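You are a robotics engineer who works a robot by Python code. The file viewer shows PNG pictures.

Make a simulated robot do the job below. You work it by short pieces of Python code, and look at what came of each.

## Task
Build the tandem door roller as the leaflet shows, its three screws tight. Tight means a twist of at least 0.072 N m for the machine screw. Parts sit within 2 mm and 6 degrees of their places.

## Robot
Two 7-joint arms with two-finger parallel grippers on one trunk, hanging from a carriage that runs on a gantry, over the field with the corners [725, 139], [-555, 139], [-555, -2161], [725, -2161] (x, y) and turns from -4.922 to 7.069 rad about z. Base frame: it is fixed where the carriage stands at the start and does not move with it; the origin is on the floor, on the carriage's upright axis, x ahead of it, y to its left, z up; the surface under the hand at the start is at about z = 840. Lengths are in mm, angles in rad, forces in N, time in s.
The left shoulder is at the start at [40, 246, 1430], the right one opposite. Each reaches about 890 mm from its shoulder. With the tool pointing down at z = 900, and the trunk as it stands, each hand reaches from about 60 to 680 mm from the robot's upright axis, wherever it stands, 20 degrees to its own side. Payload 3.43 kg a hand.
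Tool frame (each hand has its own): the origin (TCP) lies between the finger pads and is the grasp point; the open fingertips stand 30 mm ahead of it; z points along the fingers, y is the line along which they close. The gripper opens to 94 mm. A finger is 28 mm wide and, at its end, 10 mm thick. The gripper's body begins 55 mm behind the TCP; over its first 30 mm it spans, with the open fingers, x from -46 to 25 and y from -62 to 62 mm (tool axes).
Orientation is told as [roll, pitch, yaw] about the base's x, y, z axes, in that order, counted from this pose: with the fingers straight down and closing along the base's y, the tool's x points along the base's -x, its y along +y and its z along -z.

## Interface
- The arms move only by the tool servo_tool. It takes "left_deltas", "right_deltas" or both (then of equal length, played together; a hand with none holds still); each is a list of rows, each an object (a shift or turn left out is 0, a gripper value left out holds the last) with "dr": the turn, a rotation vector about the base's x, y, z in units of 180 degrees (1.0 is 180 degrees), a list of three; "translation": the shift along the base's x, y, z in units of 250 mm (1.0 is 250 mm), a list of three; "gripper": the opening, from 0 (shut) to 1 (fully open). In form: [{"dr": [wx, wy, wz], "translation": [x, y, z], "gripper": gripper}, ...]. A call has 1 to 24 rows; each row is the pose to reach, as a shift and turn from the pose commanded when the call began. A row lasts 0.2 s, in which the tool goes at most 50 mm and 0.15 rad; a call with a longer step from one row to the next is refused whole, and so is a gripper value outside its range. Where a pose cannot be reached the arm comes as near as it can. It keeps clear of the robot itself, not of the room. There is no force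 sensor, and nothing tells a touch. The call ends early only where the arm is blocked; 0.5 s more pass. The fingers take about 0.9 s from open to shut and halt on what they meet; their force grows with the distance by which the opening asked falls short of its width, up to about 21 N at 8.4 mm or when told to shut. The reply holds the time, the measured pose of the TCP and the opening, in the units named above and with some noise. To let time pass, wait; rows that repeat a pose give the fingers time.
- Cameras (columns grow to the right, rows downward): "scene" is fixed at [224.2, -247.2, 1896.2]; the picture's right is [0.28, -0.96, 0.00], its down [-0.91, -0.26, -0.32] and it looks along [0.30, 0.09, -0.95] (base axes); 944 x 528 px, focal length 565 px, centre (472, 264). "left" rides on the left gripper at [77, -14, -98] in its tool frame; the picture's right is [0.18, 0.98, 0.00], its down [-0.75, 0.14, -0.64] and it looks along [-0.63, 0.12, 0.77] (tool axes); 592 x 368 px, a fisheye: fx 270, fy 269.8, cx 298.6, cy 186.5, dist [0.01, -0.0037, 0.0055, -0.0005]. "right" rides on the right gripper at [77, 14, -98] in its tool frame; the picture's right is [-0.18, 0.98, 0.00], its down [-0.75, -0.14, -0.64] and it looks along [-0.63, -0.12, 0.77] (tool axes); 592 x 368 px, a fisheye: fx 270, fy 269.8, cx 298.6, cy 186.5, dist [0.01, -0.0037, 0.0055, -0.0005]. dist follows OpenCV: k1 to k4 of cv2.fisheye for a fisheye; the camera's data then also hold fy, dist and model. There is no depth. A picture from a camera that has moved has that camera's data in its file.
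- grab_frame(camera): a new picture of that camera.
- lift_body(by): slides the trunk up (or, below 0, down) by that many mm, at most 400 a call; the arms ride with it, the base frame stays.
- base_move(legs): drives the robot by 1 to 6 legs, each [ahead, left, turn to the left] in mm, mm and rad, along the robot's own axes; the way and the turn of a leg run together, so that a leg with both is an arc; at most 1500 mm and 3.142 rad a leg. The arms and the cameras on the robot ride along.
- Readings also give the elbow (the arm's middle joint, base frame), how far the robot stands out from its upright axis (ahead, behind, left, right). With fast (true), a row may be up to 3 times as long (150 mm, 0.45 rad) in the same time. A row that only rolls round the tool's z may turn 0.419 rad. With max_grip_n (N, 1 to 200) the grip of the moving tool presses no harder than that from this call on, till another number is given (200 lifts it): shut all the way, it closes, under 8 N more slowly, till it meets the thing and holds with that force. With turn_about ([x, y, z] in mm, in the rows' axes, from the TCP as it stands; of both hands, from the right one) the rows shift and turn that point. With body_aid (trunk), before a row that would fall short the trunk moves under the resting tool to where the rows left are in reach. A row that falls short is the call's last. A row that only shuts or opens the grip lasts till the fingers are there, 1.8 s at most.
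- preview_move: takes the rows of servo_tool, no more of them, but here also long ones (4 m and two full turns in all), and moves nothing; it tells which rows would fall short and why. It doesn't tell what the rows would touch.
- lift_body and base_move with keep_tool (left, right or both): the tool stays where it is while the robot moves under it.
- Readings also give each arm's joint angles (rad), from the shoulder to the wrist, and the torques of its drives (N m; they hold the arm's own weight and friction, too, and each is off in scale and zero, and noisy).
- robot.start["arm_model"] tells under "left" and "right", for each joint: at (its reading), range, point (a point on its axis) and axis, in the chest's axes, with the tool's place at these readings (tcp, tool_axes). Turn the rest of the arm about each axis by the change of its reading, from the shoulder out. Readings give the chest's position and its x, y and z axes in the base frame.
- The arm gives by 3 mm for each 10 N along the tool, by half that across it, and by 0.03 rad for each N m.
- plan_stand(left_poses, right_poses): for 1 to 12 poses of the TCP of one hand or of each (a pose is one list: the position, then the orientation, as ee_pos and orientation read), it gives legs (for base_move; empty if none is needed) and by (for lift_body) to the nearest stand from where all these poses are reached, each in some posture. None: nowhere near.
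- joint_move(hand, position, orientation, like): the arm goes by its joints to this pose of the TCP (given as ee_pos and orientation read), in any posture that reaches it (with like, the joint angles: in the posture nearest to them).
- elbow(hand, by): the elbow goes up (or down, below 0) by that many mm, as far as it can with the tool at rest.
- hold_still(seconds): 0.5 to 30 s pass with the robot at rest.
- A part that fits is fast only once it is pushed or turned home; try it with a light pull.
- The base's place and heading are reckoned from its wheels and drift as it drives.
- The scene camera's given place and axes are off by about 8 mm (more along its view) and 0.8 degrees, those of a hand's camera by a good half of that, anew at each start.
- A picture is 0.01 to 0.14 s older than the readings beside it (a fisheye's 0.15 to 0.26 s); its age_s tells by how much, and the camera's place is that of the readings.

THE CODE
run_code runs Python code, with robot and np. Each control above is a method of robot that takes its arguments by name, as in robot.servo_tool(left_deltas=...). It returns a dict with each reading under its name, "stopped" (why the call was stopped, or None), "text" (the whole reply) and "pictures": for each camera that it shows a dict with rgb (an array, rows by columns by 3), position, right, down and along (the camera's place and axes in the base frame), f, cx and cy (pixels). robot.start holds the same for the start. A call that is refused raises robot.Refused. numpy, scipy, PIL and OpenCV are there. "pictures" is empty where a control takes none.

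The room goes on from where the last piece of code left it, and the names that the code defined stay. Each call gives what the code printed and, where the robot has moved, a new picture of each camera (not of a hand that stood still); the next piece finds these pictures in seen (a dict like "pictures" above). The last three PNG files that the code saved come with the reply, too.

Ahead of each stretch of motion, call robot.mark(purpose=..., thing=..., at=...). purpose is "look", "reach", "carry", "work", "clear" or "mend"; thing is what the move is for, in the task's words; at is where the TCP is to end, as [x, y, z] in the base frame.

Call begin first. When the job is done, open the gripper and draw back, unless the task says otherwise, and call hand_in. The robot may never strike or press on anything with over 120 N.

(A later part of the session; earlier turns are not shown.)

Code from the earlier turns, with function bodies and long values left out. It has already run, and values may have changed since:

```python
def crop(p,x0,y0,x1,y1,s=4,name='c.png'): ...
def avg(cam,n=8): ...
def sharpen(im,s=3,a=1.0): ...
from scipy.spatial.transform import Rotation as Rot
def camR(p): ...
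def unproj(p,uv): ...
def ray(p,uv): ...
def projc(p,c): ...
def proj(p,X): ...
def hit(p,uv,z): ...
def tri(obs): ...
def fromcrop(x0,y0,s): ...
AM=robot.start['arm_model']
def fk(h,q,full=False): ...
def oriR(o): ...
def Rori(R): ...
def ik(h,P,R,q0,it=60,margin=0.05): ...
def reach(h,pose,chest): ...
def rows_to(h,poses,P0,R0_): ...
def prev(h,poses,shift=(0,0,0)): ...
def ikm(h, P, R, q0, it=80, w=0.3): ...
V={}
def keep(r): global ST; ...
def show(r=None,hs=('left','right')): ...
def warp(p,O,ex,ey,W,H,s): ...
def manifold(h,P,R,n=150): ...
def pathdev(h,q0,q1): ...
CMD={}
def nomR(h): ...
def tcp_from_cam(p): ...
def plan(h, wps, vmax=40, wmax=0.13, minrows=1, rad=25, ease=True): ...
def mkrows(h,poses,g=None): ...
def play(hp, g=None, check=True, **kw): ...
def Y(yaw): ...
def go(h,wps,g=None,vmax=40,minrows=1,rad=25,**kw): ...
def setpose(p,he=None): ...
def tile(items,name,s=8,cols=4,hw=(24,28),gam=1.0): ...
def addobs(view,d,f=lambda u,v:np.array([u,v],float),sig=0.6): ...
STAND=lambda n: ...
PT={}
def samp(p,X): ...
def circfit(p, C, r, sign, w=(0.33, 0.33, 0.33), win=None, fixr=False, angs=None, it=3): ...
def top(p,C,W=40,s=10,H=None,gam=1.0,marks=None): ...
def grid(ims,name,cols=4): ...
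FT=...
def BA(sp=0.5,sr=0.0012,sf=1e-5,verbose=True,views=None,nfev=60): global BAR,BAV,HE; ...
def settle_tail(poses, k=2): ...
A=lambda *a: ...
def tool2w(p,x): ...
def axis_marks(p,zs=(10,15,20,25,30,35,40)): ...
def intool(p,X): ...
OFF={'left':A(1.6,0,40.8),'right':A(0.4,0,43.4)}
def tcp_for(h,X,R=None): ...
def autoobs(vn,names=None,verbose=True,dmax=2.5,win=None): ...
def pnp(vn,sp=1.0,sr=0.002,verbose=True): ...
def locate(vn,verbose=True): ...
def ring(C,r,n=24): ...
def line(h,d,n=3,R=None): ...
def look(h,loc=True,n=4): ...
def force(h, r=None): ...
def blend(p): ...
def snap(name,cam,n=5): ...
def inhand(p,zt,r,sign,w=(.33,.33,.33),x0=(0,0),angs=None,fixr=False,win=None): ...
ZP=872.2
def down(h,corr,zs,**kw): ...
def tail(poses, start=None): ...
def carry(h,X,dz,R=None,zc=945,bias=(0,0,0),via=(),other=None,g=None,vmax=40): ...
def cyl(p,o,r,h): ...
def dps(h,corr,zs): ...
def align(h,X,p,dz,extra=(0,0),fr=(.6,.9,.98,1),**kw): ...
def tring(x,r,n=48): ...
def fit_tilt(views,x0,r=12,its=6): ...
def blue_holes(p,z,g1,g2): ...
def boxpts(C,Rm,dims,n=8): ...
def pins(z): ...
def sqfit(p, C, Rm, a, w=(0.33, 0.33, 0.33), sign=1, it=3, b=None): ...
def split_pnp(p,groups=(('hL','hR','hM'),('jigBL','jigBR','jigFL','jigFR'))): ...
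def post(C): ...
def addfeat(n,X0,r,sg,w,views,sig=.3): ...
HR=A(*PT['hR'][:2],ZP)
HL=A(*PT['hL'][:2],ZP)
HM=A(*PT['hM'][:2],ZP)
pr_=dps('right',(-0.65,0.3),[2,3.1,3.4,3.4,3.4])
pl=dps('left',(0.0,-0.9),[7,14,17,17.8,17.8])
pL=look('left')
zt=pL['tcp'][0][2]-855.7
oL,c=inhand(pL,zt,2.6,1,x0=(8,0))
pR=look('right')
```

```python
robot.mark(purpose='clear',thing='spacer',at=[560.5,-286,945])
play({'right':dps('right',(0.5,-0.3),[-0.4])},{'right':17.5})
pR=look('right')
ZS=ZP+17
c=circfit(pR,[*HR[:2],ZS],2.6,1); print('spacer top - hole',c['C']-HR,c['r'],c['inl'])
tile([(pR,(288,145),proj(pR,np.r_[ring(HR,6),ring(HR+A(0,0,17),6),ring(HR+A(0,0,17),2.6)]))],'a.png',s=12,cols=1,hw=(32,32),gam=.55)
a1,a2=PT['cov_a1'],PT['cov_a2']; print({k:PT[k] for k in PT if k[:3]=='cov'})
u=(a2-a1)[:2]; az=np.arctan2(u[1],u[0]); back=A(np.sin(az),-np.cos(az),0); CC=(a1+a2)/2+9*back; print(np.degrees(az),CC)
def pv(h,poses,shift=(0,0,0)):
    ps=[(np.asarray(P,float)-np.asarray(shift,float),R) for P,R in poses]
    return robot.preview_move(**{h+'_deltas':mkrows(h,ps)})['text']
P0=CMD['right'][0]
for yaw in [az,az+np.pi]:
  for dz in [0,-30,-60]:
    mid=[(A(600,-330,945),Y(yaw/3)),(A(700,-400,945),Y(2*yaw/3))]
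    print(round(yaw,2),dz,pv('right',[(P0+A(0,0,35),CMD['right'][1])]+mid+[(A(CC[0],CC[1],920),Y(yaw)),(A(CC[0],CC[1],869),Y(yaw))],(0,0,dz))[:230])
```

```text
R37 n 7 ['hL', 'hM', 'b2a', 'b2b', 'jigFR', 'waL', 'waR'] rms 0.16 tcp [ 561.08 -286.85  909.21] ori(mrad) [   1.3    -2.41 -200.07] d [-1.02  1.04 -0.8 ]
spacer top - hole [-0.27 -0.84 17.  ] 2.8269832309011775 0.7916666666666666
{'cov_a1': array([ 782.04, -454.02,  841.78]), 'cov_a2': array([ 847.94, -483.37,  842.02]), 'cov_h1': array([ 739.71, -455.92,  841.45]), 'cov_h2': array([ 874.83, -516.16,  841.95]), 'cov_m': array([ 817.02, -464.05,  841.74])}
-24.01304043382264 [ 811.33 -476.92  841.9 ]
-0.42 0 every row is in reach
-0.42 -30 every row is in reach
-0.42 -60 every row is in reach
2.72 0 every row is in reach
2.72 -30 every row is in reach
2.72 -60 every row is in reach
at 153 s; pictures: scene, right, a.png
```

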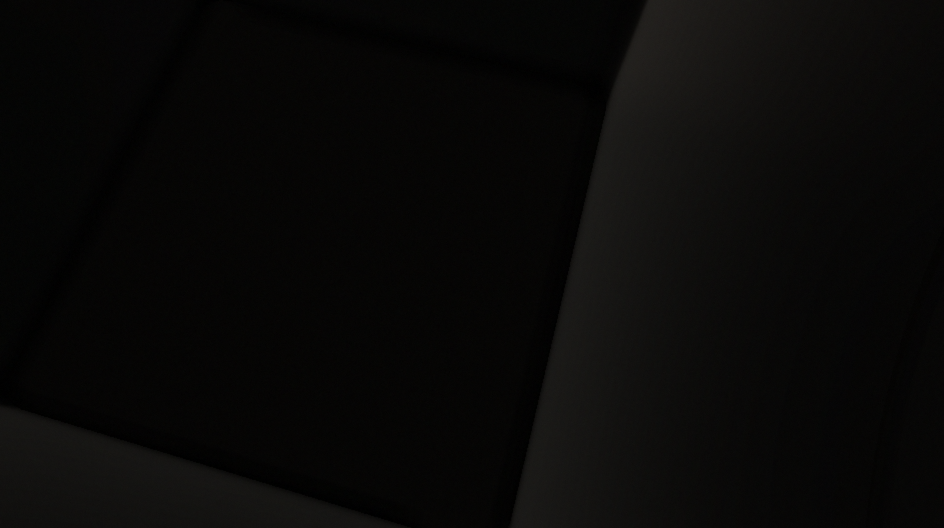

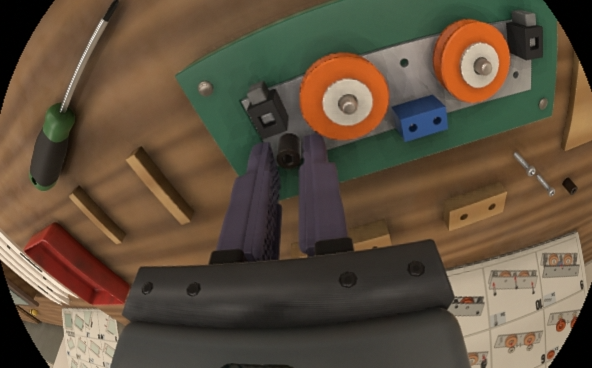

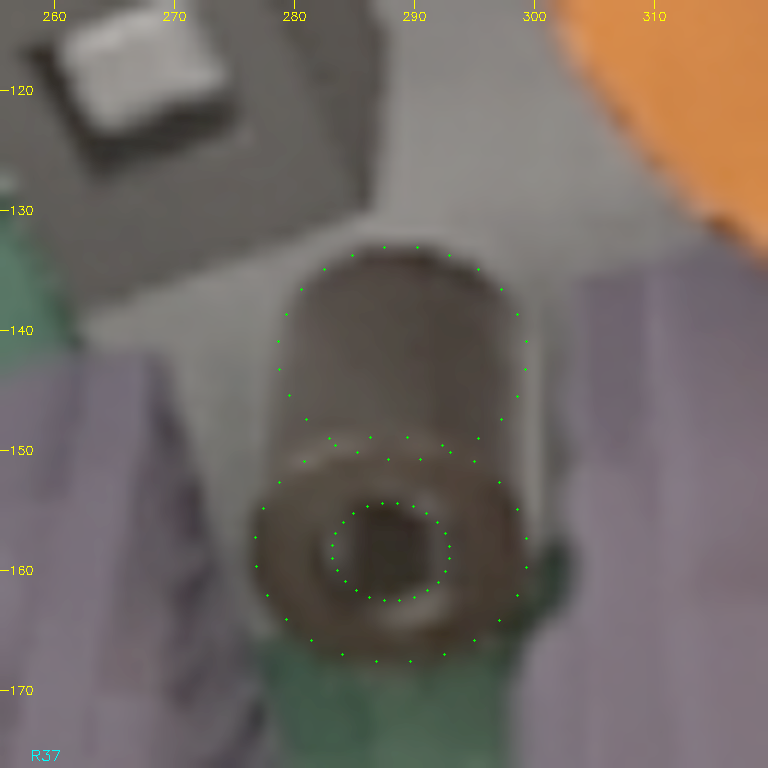

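```python
FT.pop('hR'); RC=Y(az); P0,R=CMD['right']; TC=A(CC[0],CC[1],888)+A(-1,0,0)
pr_=tail(plan('right',[(P0+A(0,0,14),R)],vmax=8,ease=False))[:1]
pr_=[(P0+A(0,0,5),R),(P0+A(0,0,14),R)]
sv=CMD['right']; CMD['right']=pr_[-1]
pr_+=tail(plan('right',[(A(P0[0],P0[1],945),R),(TC+A(0,0,35),RC),(TC,RC)],rad=15)); CMD['right']=sv
robot.mark(purpose='carry',thing='spacer',at=[561.5,-135,910])
pL,e=carry('left',HL,4,R=Y(0.25),bias=(-.7,-.5,0),zc=940,other={'right':pr_},g={'right':[17.5]*5+[60]})
pR=look('right')
p=pL; tile([(p,(300,125),proj(p,np.r_[cyl(p,OFF['left'],6,16.7),ring(HL,2.1)]))],'a.png',s=12,cols=1,hw=(32,32),gam=.55)
```

```text
t 156.5 stopped None chest [266.7, -201.6, 1520.5]
  left [560.7, -135.9, 913.7] [-0.001, 0.002, 0.248] w 11.9 q [-0.147, 0.143, -0.576, 1.644, -0.311, -1.436, 1.145] tau [4.08, -2.87, -0.32, 8.26, 0.32, -0.33, 0.12]
  right [811.2, -477.1, 887.3] [0.002, 0.0, -0.419] w 59.6 q [0.918, 0.204, -1.37, 0.283, -0.963, -0.202, 1.941] tau [20.56, 0.96, 2.15, 0.91, -0.13, 0.05, 0.06]
L61 n 8 ['hM', 'b3a', 'b3b', 'b3c', 'jigBR', 'jigFL', 'waL', 'waR'] rms 0.21 tcp [ 562.19 -135.84  915.2 ] ori(mrad) [ -0.38   0.94 250.33] d [0.36 0.37 0.54]
err [ 0.55 -0.6   5.6 ] cmd-vis [-1.28  0.08 -1.6 ]
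R38 n 2 ['cov_a2', 'cov_h2'] rms 0.05 tcp [ 812.64 -477.78  887.56] ori(mrad) [   2.14   -0.04 -418.41] d [ 0.49  0.8  -0.12]
at 157 s; pictures: scene, right, left, a.png
```

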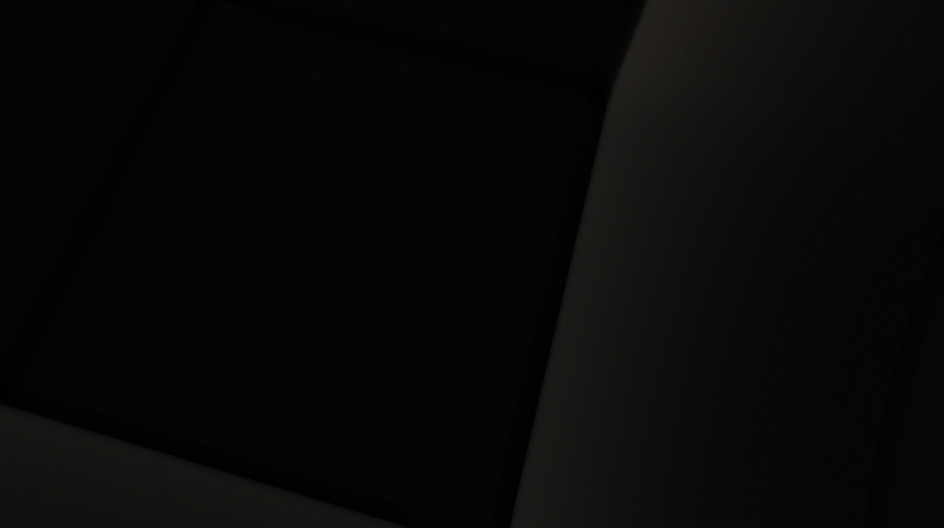

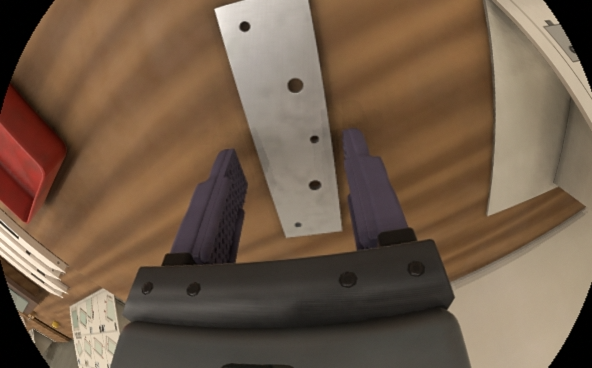

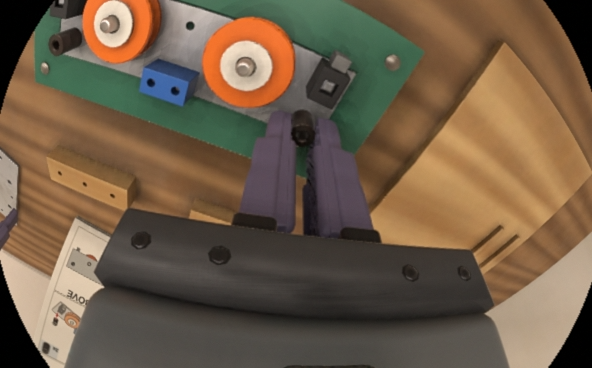

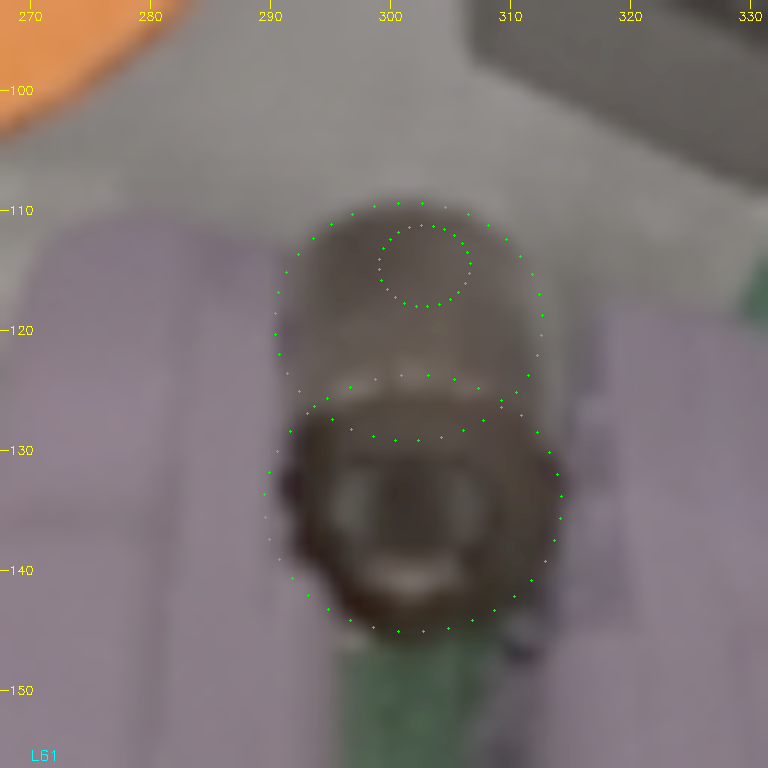

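```python
import inspect
robot.mark(purpose='carry',thing='spacer',at=tcp_for('left',HL).tolist())
down('left',(-0.3,0.35),[2.6,3.9,4.25,4.3]); show(hs=['left'])
pL=look('left'); e=tool2w(pL,OFF['left'])-HL; print('err',e,'cmd-vis',CMD['left'][0]-pL['tcp'][0])
o,c=inhand(pL,OFF['left'][2]-17,6,-1,x0=OFF['left'][:2])
tile([(pL,proj(pL,HL+A(0,0,8)),proj(pL,np.r_[ring(HL,6,36),ring(HL+A(0,0,17),6,36)])),(pL,proj(pL,HL+A(0,0,8)))],'a.png',s=9,cols=2,hw=(36,36),gam=.8)
```

```text
t 157.5 stopped None chest [266.8, -201.6, 1520.5]
  left [560.5, -134.2, 910.2] [0.001, 0.002, 0.248] w 11.9 q [-0.143, 0.147, -0.583, 1.63, -0.305, -1.424, 1.145] tau [4.53, -2.7, -0.37, 7.89, 0.28, -0.34, 0.12]
L62 n 8 ['hM', 'b3a', 'b3b', 'b3c', 'jigBR', 'jigFL', 'waL', 'waR'] rms 0.24 tcp [ 561.54 -134.99  910.93] ori(mrad) [  0.4    0.38 250.49] d [ 0.07 -0.01  0.36]
err [-0.09  0.28  1.33] cmd-vis [-0.93 -0.43 -1.63]
inhand [ 8.44 -1.46 20.4 ] r 5.69 mad 0.52 inl 0.39
at 157 s; pictures: scene, left, a.png
```

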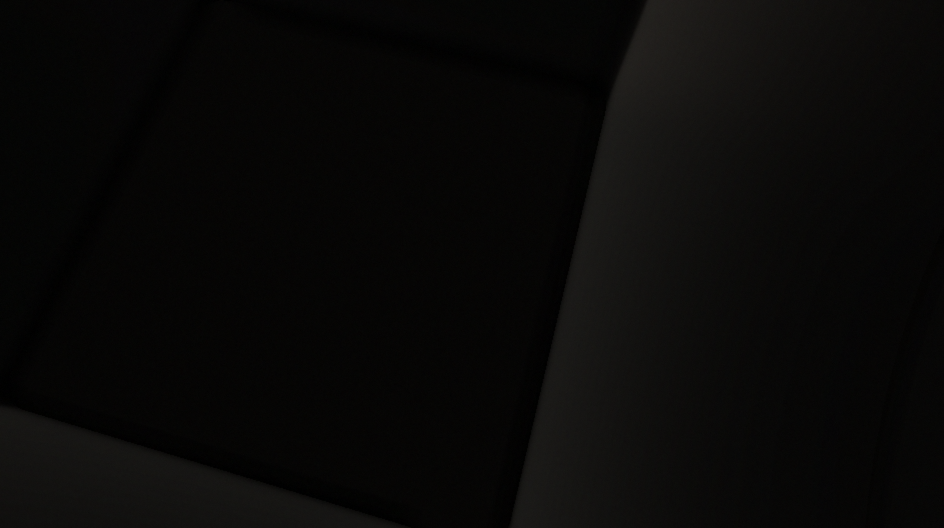

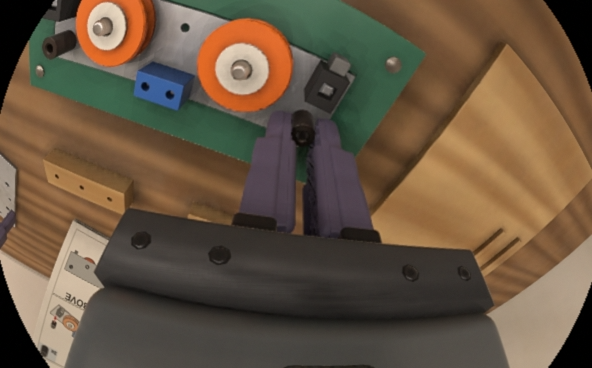

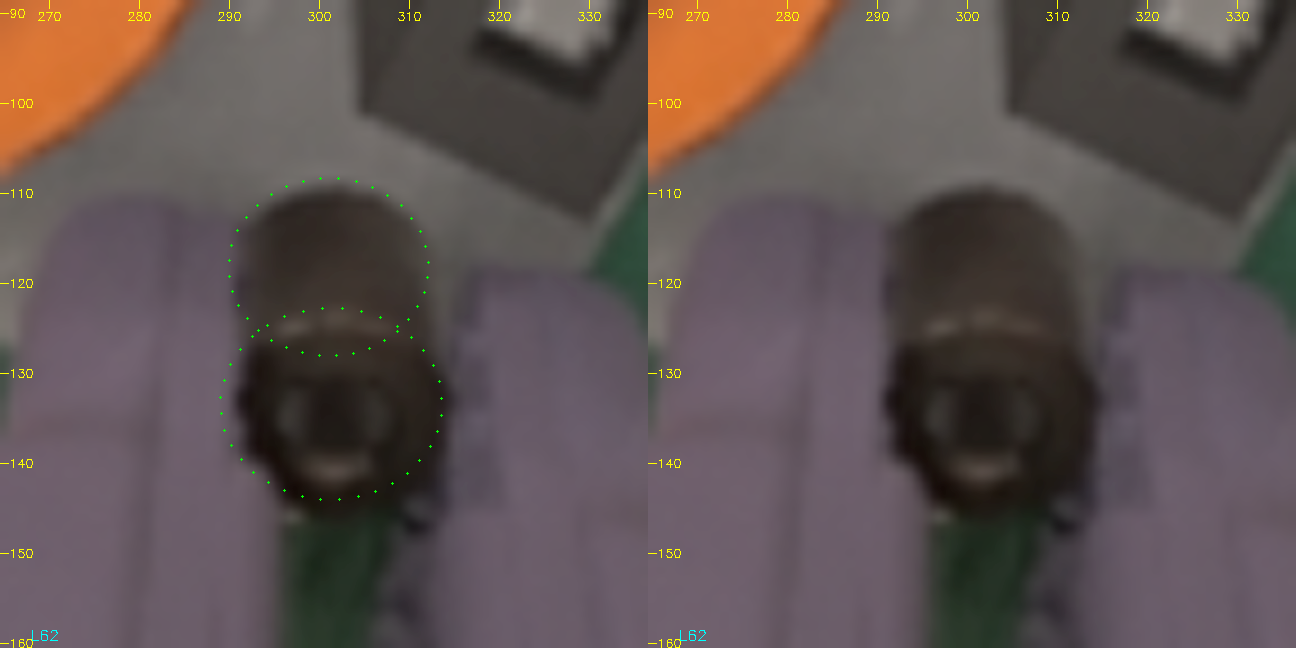

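```python
down('left',(0.05,-0.2),[1.1,1.6,1.7,1.7]); show(hs=['left'])
pL=look('left'); e=tool2w(pL,OFF['left'])-HL; print('err',e,'cmd-vis',CMD['left'][0]-pL['tcp'][0])
tile([(pL,proj(pL,HL+A(0,0,8)),proj(pL,np.r_[ring(HL,6,36),ring(HL+A(0,0,17),6,36),ring(HL+A(0,0,17),2.6,16)])),(pL,proj(pL,HL+A(0,0,8)))],'a.png',s=9,cols=2,hw=(36,36),gam=.8)
```

```text
t 158.3 stopped None chest [266.7, -201.4, 1520.6]
  left [560.6, -134.2, 910.2] [0.001, 0.004, 0.248] w 11.9 q [-0.141, 0.143, -0.581, 1.628, -0.305, -1.426, 1.143] tau [3.06, -2.23, 0.04, 5.73, 0.37, 0.2, 0.08]
L63 n 8 ['hM', 'b3a', 'b3b', 'b3c', 'jigBR', 'jigFL', 'waL', 'waR'] rms 0.22 tcp [ 561.73 -136.19  910.85] ori(mrad) [  0.76   2.11 250.07] d [-0.33 -0.83 -0.05]
err [ 0.04 -0.92  1.26] cmd-vis [-1.08  0.57 -3.25]
at 158 s; pictures: scene, a.png
```

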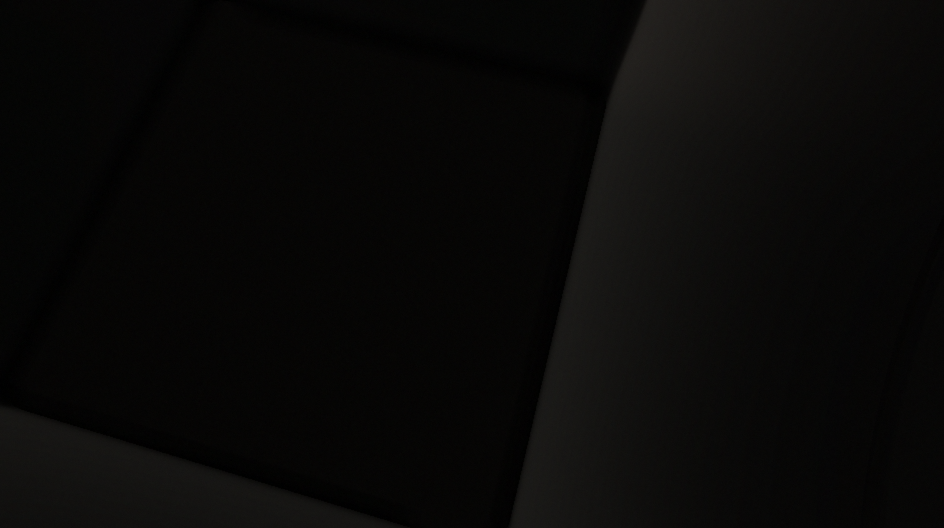

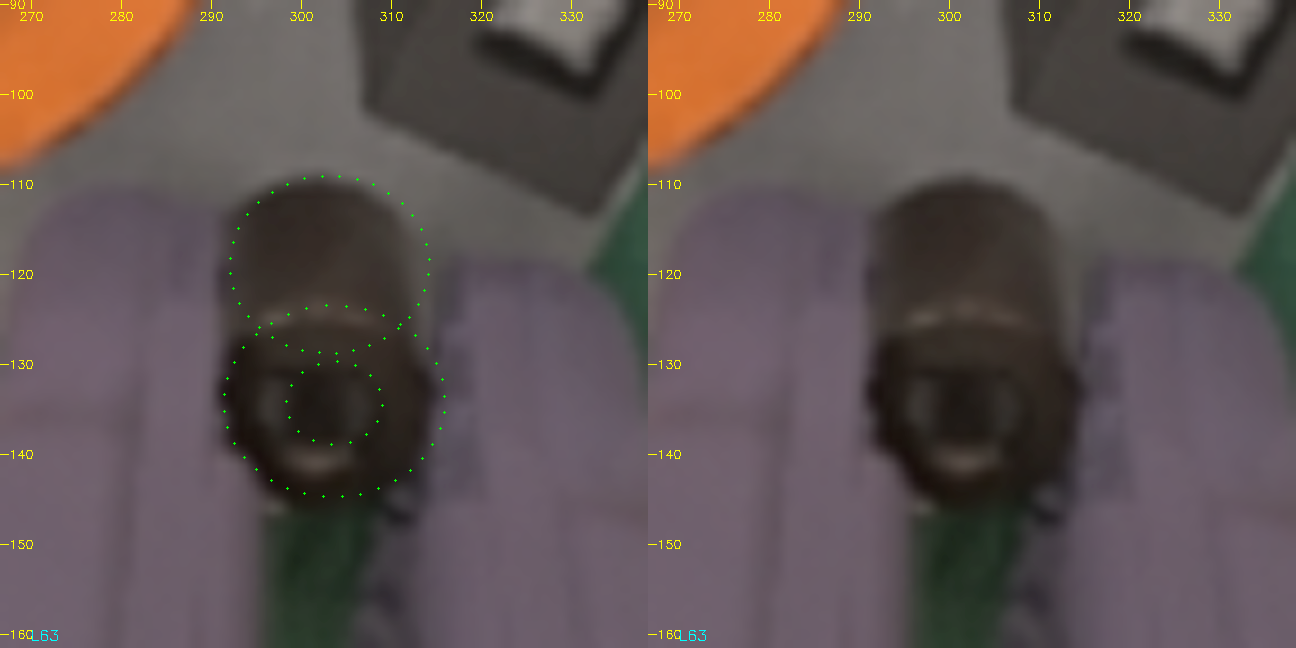

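```python
down('left',(-0.03,0.55),[-0.8,-1.1,-1.1,-1.1]); show(hs=['left'])
pL=look('left'); e=tool2w(pL,OFF['left'])-HL; print('err',e,'cmd-vis',CMD['left'][0]-pL['tcp'][0])
tile([(pL,proj(pL,HL+A(0,0,8)),proj(pL,np.r_[ring(HL,6,36),ring(HL+A(0,0,17),6,36),ring(HL+A(0,0,17),2.6,16)])),(pL,proj(pL,HL+A(0,0,8)))],'a.png',s=9,cols=2,hw=(36,36),gam=.8)
```

```text
t 159.2 stopped None chest [266.8, -201.6, 1520.5]
  left [560.6, -134.1, 910.2] [-0.001, 0.002, 0.248] w 11.9 q [-0.143, 0.145, -0.579, 1.63, -0.307, -1.424, 1.143] tau [3.5, -1.71, 0.22, 6.03, 0.39, -0.24, 0.1]
L64 n 7 ['hM', 'b3a', 'b3b', 'b3c', 'jigFL', 'waL', 'waR'] rms 0.21 tcp [ 561.71 -136.15  910.9 ] ori(mrad) [ -0.73   0.7  250.14] d [-0.28 -1.27  0.13]
err [ 0.08 -0.92  1.31] cmd-vis [-1.08  1.09 -2.2 ]
at 159 s; pictures: scene, a.png
```

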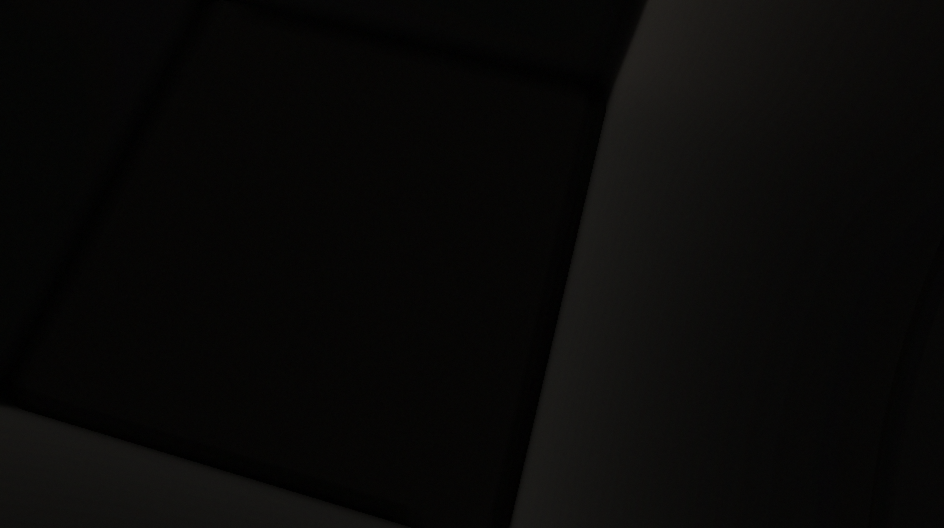

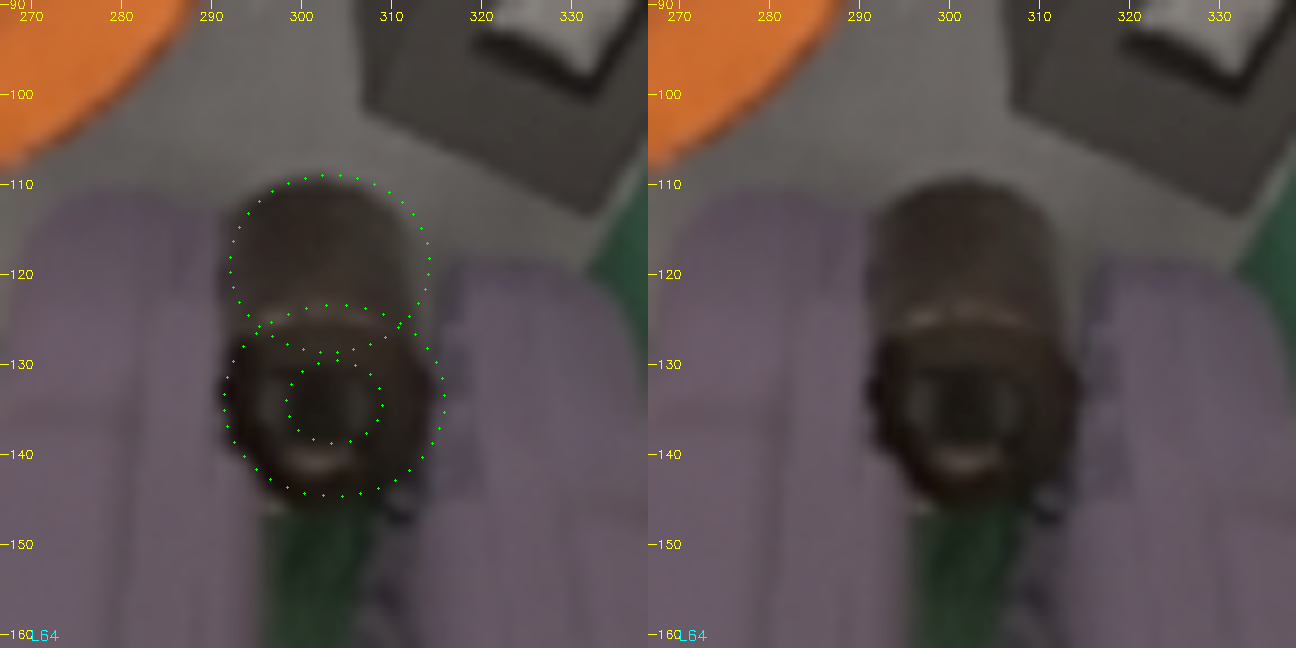

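```python
down('left',(-0.05,0.7),[-0.6,-0.8,-0.8,-0.8]); show(hs=['left'])
pL=look('left'); e=tool2w(pL,OFF['left'])-HL; print('err',e,'cmd-vis',CMD['left'][0]-pL['tcp'][0])
tile([(pL,proj(pL,HL+A(0,0,8)),proj(pL,np.r_[ring(HL,6,36),ring(HL+A(0,0,17),6,36),ring(HL+A(0,0,17),2.6,16)])),(pL,proj(pL,HL+A(0,0,8)))],'a.png',s=9,cols=2,hw=(36,36),gam=.8)
```

```text
t 160.1 stopped None chest [266.8, -201.6, 1520.5]
  left [561.8, -134.8, 911.6] [0.0, 0.001, 0.249] w 11.9 q [-0.147, 0.147, -0.578, 1.634, -0.307, -1.424, 1.141] tau [3.57, -1.74, 0.1, 6.61, 0.28, -0.41, 0.1]
L65 n 7 ['hM', 'b3a', 'b3b', 'b3c', 'jigFL', 'waL', 'waR'] rms 0.22 tcp [ 561.58 -134.74  910.99] ori(mrad) [  0.04  -0.33 250.61] d [-0.33  0.08 -0.5 ]
err [-0.01  0.52  1.39] cmd-vis [-1.01  0.38 -1.49]
at 160 s; pictures: scene, a.png
```

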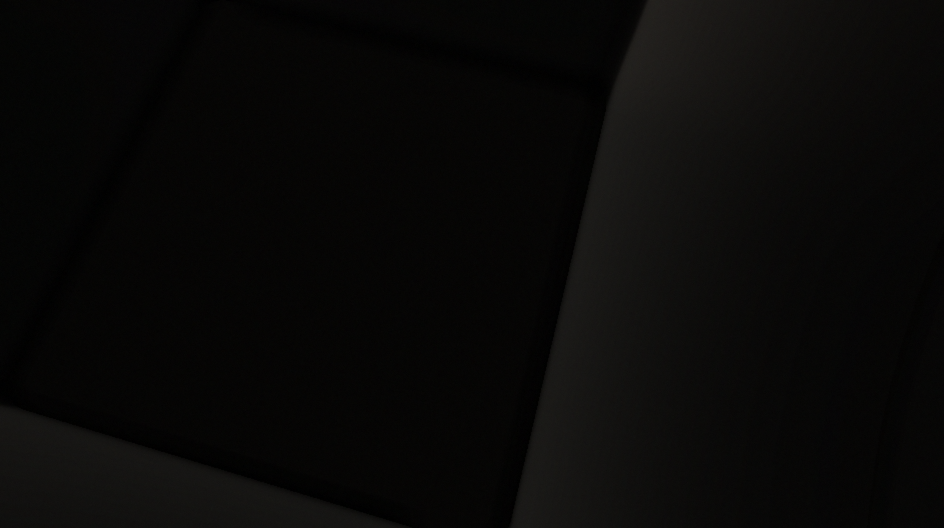

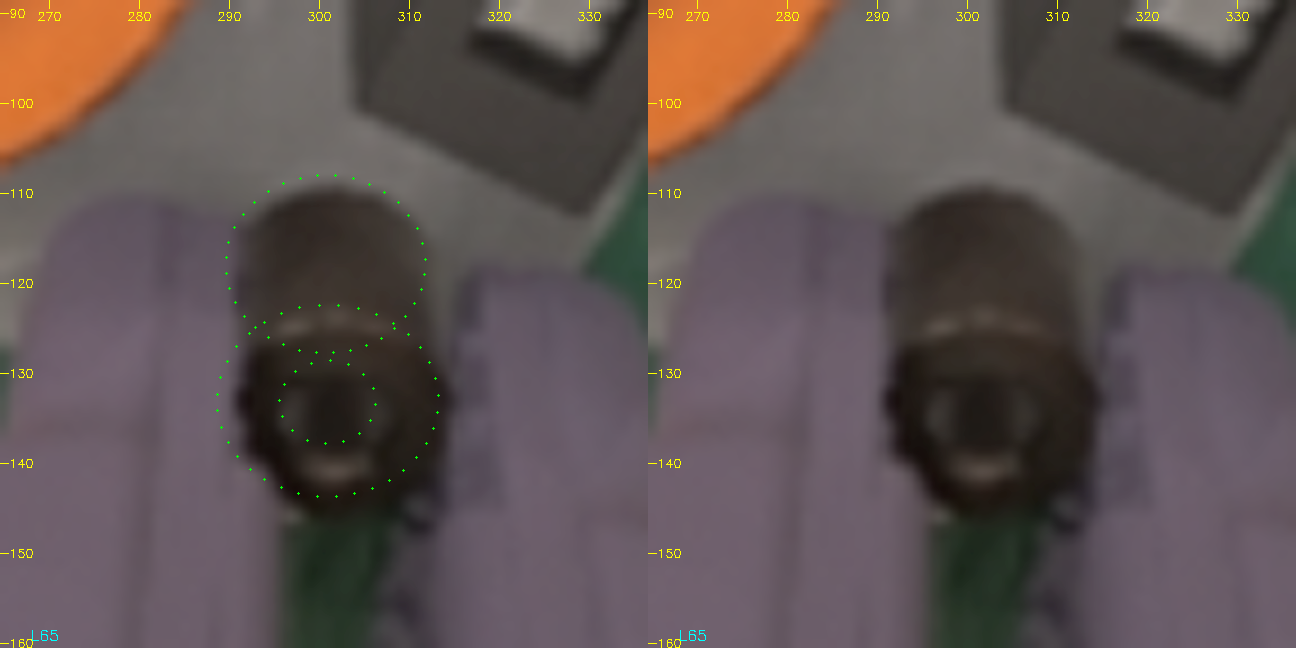

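```python
ims=[]
for vn in ['L62','L63','L65']:
    p=V[vn]
    ims.append(top(p,HL+A(0,0,17),W=20,s=20,gam=.6,marks=np.r_[ring(HL+A(0,0,17),6,24),ring(HL+A(0,0,17),2.6,16)]))
for vn in ['L62','L63','L65']:
    p=V[vn]
    ims.append(top(p,HL,W=20,s=20,gam=.6,marks=np.r_[ring(HL,6,24)]))
grid(ims,'a.png',3)
```

```text
at 160 s; pictures: a.png
```

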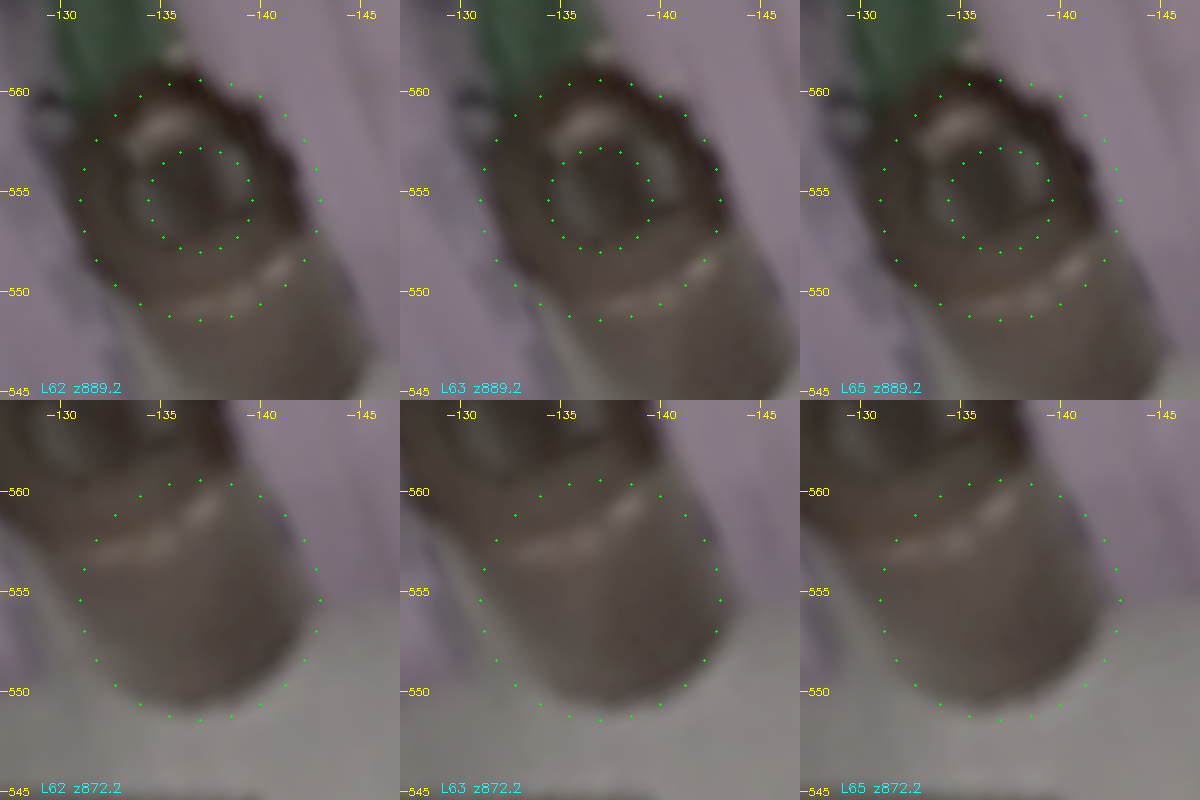

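```python
OFF['left']=A(6.55,0.1,38.6)
down('left',(-0.65,-0.8),[0.3,0.45,0.45,0.45]); show(hs=['left'])
pL=look('left'); e=tool2w(pL,OFF['left'])-HL; print('err',e,'cmd-vis',CMD['left'][0]-pL['tcp'][0])
p=pL
grid([top(p,HL+A(0,0,17),W=20,s=20,gam=.6,marks=np.r_[ring(HL+A(0,0,17),6,24),ring(HL+A(0,0,17),2.6,16)]),top(p,HL,W=20,s=20,gam=.6,marks=np.r_[ring(HL,6,24)])],'a.png',2)
```

```text
t 161.0 stopped None chest [266.9, -201.5, 1520.5]
  left [561.6, -135.0, 911.6] [0.0, -0.001, 0.249] w 11.9 q [-0.145, 0.148, -0.581, 1.634, -0.304, -1.424, 1.143] tau [2.99, -2.75, -0.25, 6.77, 0.16, -0.35, 0.07]
L66 n 7 ['hM', 'b3a', 'b3b', 'b3c', 'jigFL', 'waL', 'waR'] rms 0.21 tcp [ 561.41 -134.88  910.93] ori(mrad) [  1.01  -1.38 250.56] d [-0.77  0.12 -0.7 ]
err [0.53 0.6  0.12] cmd-vis [-1.49 -0.28 -1.88]
at 161 s; pictures: scene, a.png
```

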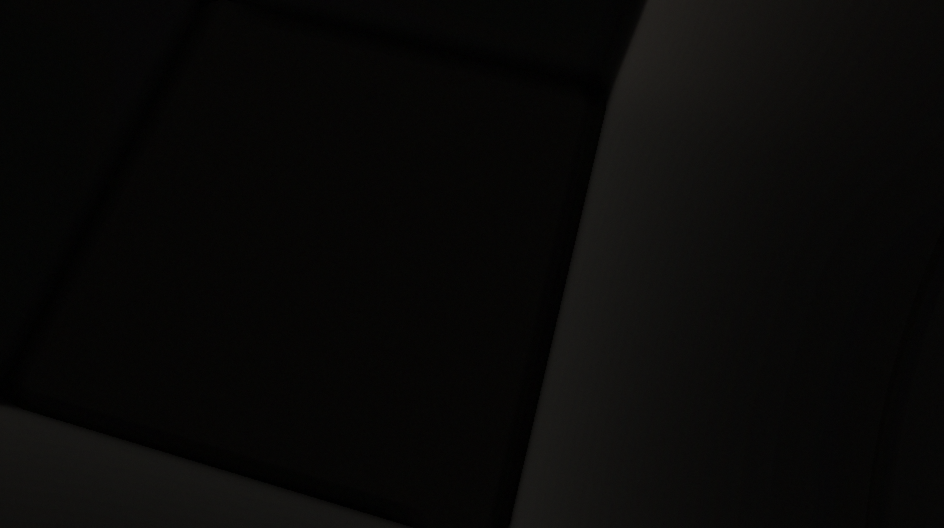

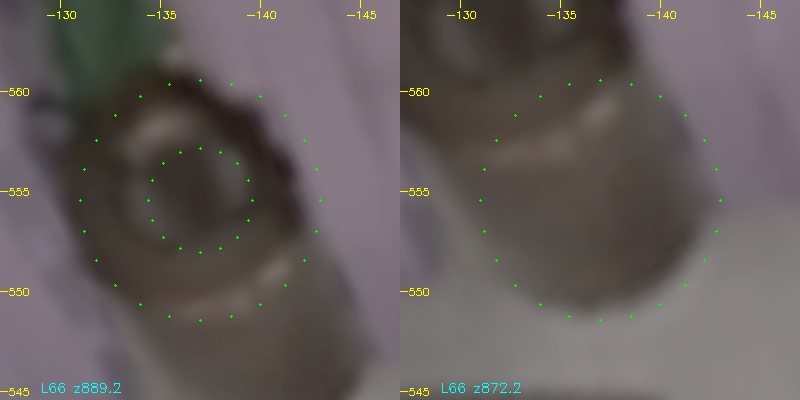

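```python
down('left',(-0.45,-0.4),[0,0,0]); show(hs=['left'])
pL=look('left'); e=tool2w(pL,OFF['left'])-HL; print('err',e,'cmd-vis',CMD['left'][0]-pL['tcp'][0])
p=pL
grid([top(p,HL+A(0,0,17),W=20,s=20,gam=.6,marks=np.r_[ring(HL+A(0,0,17),6,24),ring(HL+A(0,0,17),2.6,16)]),top(p,HL,W=20,s=20,gam=.6,marks=np.r_[ring(HL,6,24)])],'a.png',2)
```

```text
t 161.7 stopped None chest [266.8, -201.5, 1520.5]
  left [559.6, -134.9, 910.3] [0.0, 0.002, 0.247] w 11.9 q [-0.147, 0.148, -0.583, 1.635, -0.304, -1.424, 1.145] tau [3.19, -2.46, -0.05, 6.79, 0.26, -0.29, 0.1]
L67 n 7 ['hM', 'b3a', 'b3b', 'b3c', 'jigFL', 'waL', 'waR'] rms 0.24 tcp [ 560.35 -135.15  910.86] ori(mrad) [  0.35  -0.45 250.8 ] d [-0.01  0.22 -0.03]
err [-0.56  0.3   0.06] cmd-vis [-0.88 -0.42 -1.81]
at 162 s; pictures: scene, a.png
```

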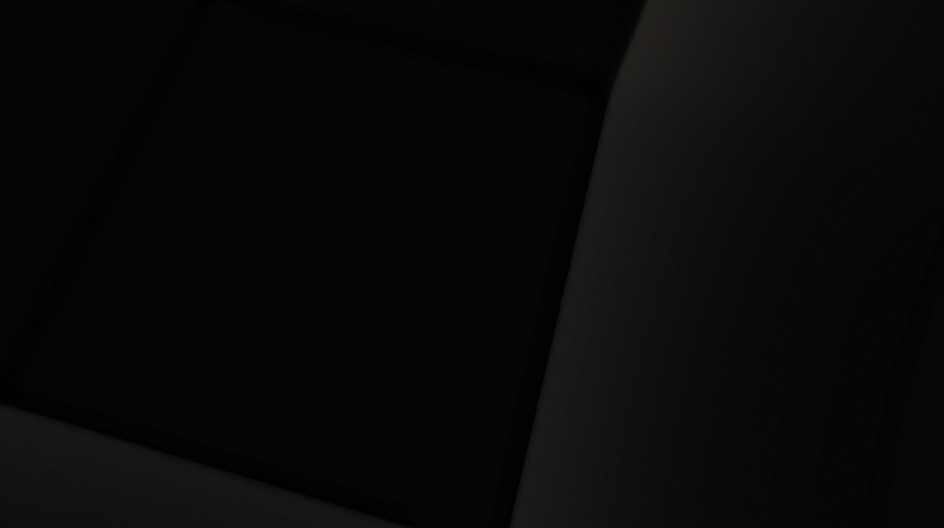

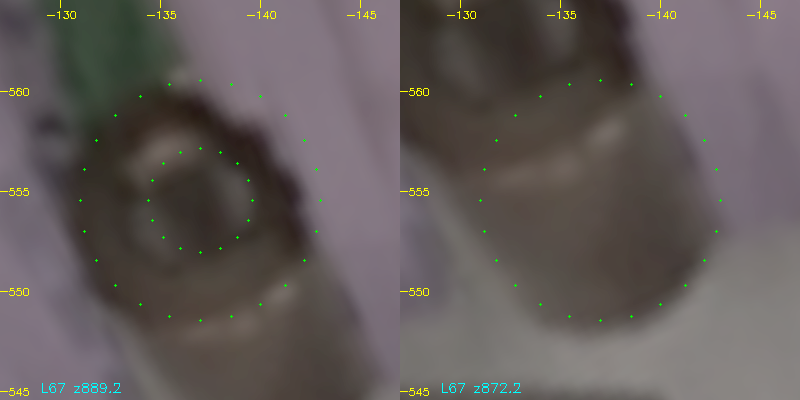

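```python
robot.mark(purpose='clear',thing='spacer',at=(CMD['left'][0]+A(0,0,40)).tolist())
play({'left':[CMD['left']]*3},{'left':17.5}); show(hs=['left'])
pL=look('left'); p=pL
grid([top(p,HL+A(0,0,17),W=30,s=15,gam=.6,marks=np.r_[ring(HL+A(0,0,17),6,24),ring(HL+A(0,0,17),2.6,16)]),top(p,HL,W=30,s=15,gam=.6,marks=np.r_[ring(HL,6,24)])],'a.png',2)
RT=Rot.from_rotvec([0.52,0,0]).as_matrix()@Y(-np.pi/2)
print(RT)
SP3=A(726.1,-6.2,855.6)
Tp=SP3-RT@A(-3.2,0,24.8); print(Tp, HM+A(0,0,17)-RT@A(-3.2,0,24.8))
print(pv('left',[(CMD['left'][0]+A(0,0,45),CMD['left'][1]),(Tp+A(0,0,70),RT),(Tp,RT),(Tp+A(0,0,80),RT),(HM+A(0,0,17+40)-RT@A(-3.2,0,24.8),RT),(HM+A(0,0,17)-RT@A(-3.2,0,24.8),RT)]))
```

```text
t 162.9 stopped None chest [266.7, -201.5, 1520.5]
  left [559.6, -133.4, 909.4] [0.0, 0.002, 0.247] w 17.6 q [-0.145, 0.148, -0.585, 1.632, -0.304, -1.422, 1.145] tau [4.2, -2.39, -0.1, 8.04, 0.25, -0.28, 0.08]
L68 n 8 ['hM', 'b3a', 'b3b', 'b3c', 'jigBR', 'jigFL', 'waL', 'waR'] rms 0.24 tcp [ 560.28 -135.12  909.76] ori(mrad) [  0.3    0.81 250.63] d [-0.17 -0.26 -0.4 ]
[[-0.    1.    0.  ]
 [ 0.87  0.    0.5 ]
 [ 0.5   0.   -0.87]]
[726.1  -15.75 878.71] [ 530.44 -220.64  912.31]
left hand would fall short: row 5, 6 (row 5: joint 2, 5 at its end (1 is at the shoulder); short by 18.0 mm and 0.0 rad; the last pose is in reach with the trunk moved by 50.0 mm; with body_aid the robot looks for a place from which the rows are in reach)
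at 163 s; pictures: scene, left, a.png
```

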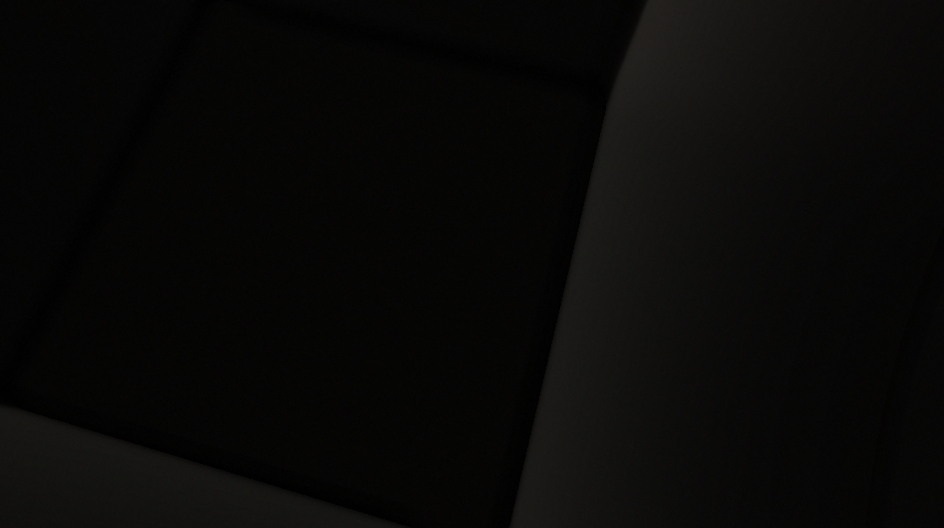

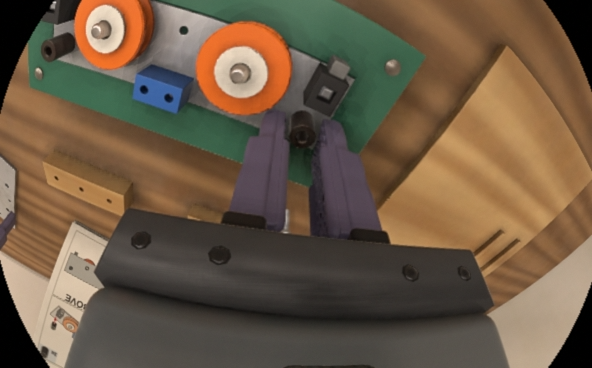

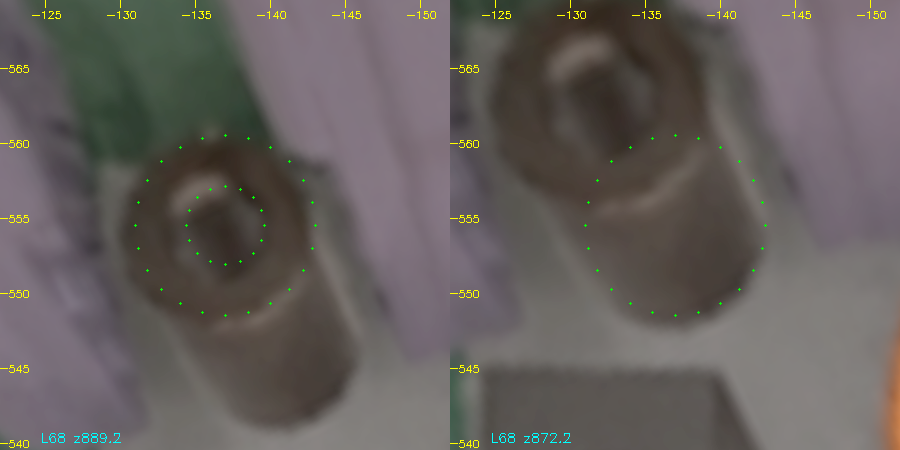

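```python
print(np.round(AM['left']['range'],2)); print(np.round(AM['right']['range'],2))
def tst(RT):
    Tp=SP3-RT@A(-3.2,0,24.8); Tq=HM+A(0,0,17)-RT@A(-3.2,0,24.8)
    print(Tp,Tq)
    print(pv('left',[(CMD['left'][0]+A(0,0,45),CMD['left'][1]),(Tp+A(0,0,70),RT),(Tp,RT),(Tp+A(0,0,80),RT),(Tq+A(0,0,40),RT),(Tq,RT)]))
RT2=Rot.from_rotvec([-0.52,0,0]).as_matrix()@Y(np.pi/2); tst(RT2)
RT3=Rot.from_rotvec([-0.52,0,0]).as_matrix()@Y(-np.pi/2); tst(RT3)
```

```text
[[-1.15  2.97]
 [-0.4   2.57]
 [-2.57  2.57]
 [ 0.03  2.51]
 [-1.47  1.47]
 [-2.01  2.01]
 [-3.    3.  ]]
[[-1.15  2.97]
 [-0.4   2.57]
 [-2.57  2.57]
 [ 0.03  2.51]
 [-1.47  1.47]
 [-2.01  2.01]
 [-3.    3.  ]]
[726.1    3.35 878.71] [ 530.44 -201.55  912.31]
every row is in reach
[726.1    8.9  875.53] [ 530.44 -195.99  909.13]
every row is in reach
at 163 s; pictures: scene
```

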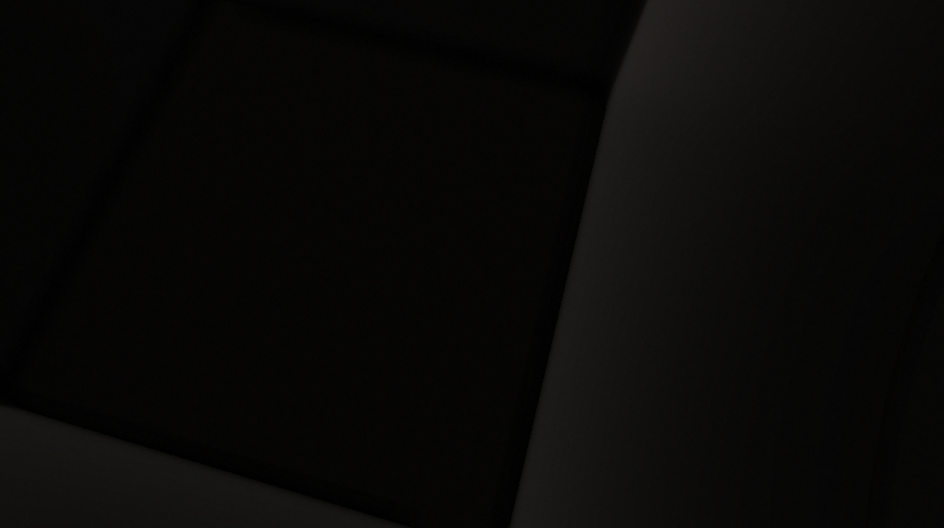

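```python
RT=RT2
FT.pop('hL',None)
P0,R0_=CMD['left']
Tp=SP3-RT@A(-3.2,0,24.8)
robot.mark(purpose='reach',thing='spacer',at=Tp.tolist())
first=[(P0+A(0,0,z),R0_) for z in (3,9,18)]
sv=CMD['left']; CMD['left']=first[-1]
ps=tail(plan('left',[(P0+A(0,0,48),R0_),(Tp+A(-15,-10,70),RT),(Tp+A(-0.8,-0.4,24),RT)],rad=25)); CMD['left']=sv
ps=first+ps; print(len(ps))
play({'left':ps},{'left':[17.5]*5+[28]}); show(hs=['left'])
pL=look('left',loc=False); p=pL
tile([(p,proj(p,SP3),proj(p,np.r_[ring(SP3,6,36),ring(SP3-A(0,0,17),6,36)]))],'a.png',s=6,cols=1,hw=(60,50),gam=.8)
```

```text
21
Traceback (most recent call last):
  File "code109", line 10, in <module>
    play({'left':ps},{'left':[17.5]*5+[28]}); show(hs=['left'])
    ~~~~^^^^^^^^^^^^^^^^^^^^^^^^^^^^^^^^^^^^
  File "code21", line 56, in play
    if 'every row is in reach' not in t or 'short' in t: raise RuntimeError(t)
                                                         ^^^^^^^^^^^^^^^^^^^^^
RuntimeError: left hand would fall short: row 9, 10, 11, 12, 13, 14, 15, 16, 17, 18, 19, 20, 21 (row 9: the arm would meet the robot's body; short by 7.0 mm and 0.052 rad; another posture of the arm reaches the last pose; with body_aid the robot looks for a place from which the rows are in reach)
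at 163 s; pictures: scene
```

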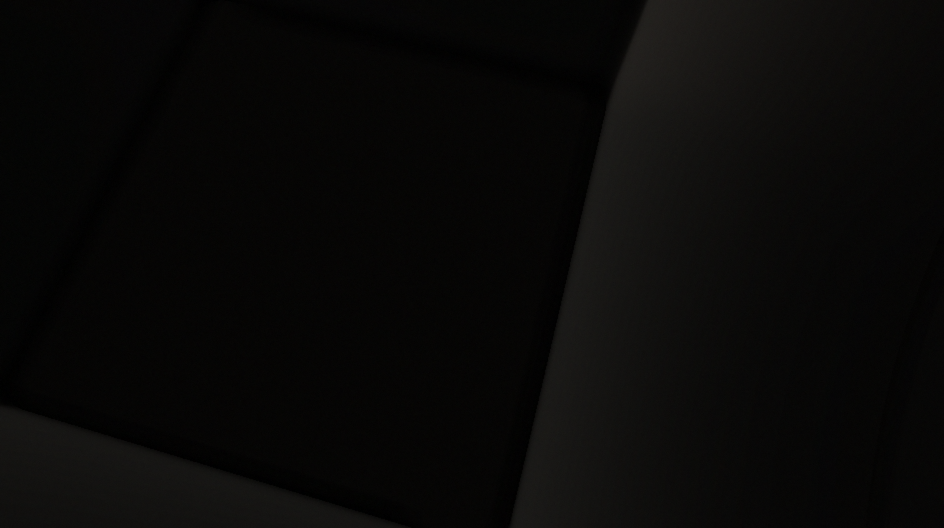

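```python
def mk(wps,**kw):
    sv=CMD['left']; CMD['left']=first[-1]
    ps=tail(plan('left',wps,rad=25,**kw)); CMD['left']=sv
    return first+ps
def Rt(t,y): return Rot.from_rotvec([-t,0,0]).as_matrix()@Y(y)
cands={'a':[(P0+A(0,0,40),R0_),(A(650,-60,940),Rt(.1,1.1)),(Tp+A(-10,-5,55),Rt(.4,1.57)),(Tp+A(-0.8,-0.4,24),RT)],
'b':[(P0+A(0,0,35),R0_),(A(660,-50,935),Rt(.0,.8)),(Tp+A(-5,-2,50),Rt(.3,1.57)),(Tp+A(-0.8,-0.4,24),RT)],
'c':[(P0+A(0,0,35),R0_),(Tp+A(-15,-10,55),Rt(.45,1.45)),(Tp+A(-0.8,-0.4,24),RT)]}
for k,w in cands.items():
    ps=mk(w); print(k,len(ps),pv('left',ps[:24])[:260])
Tq=HM+A(0,0,17)-RT@A(-3.2,0,24.8)
from copy import deepcopy
for k,w in cands.items():
    print(k,pv('left',[first[-1]]+w+[(Tp,RT),(Tp+A(0,0,60),RT)]+[(Tp+A(0,0,60)+(Tq+A(0,0,28)-Tp-A(0,0,60))*f,RT) for f in np.linspace(.1,1,10)]+[(Tq,RT)])[:260])
```

```text
a 20 every row is in reach
b 21 every row is in reach
c 19 every row is in reach
a every row is in reach
b every row is in reach
c every row is in reach
at 163 s; pictures: scene
```

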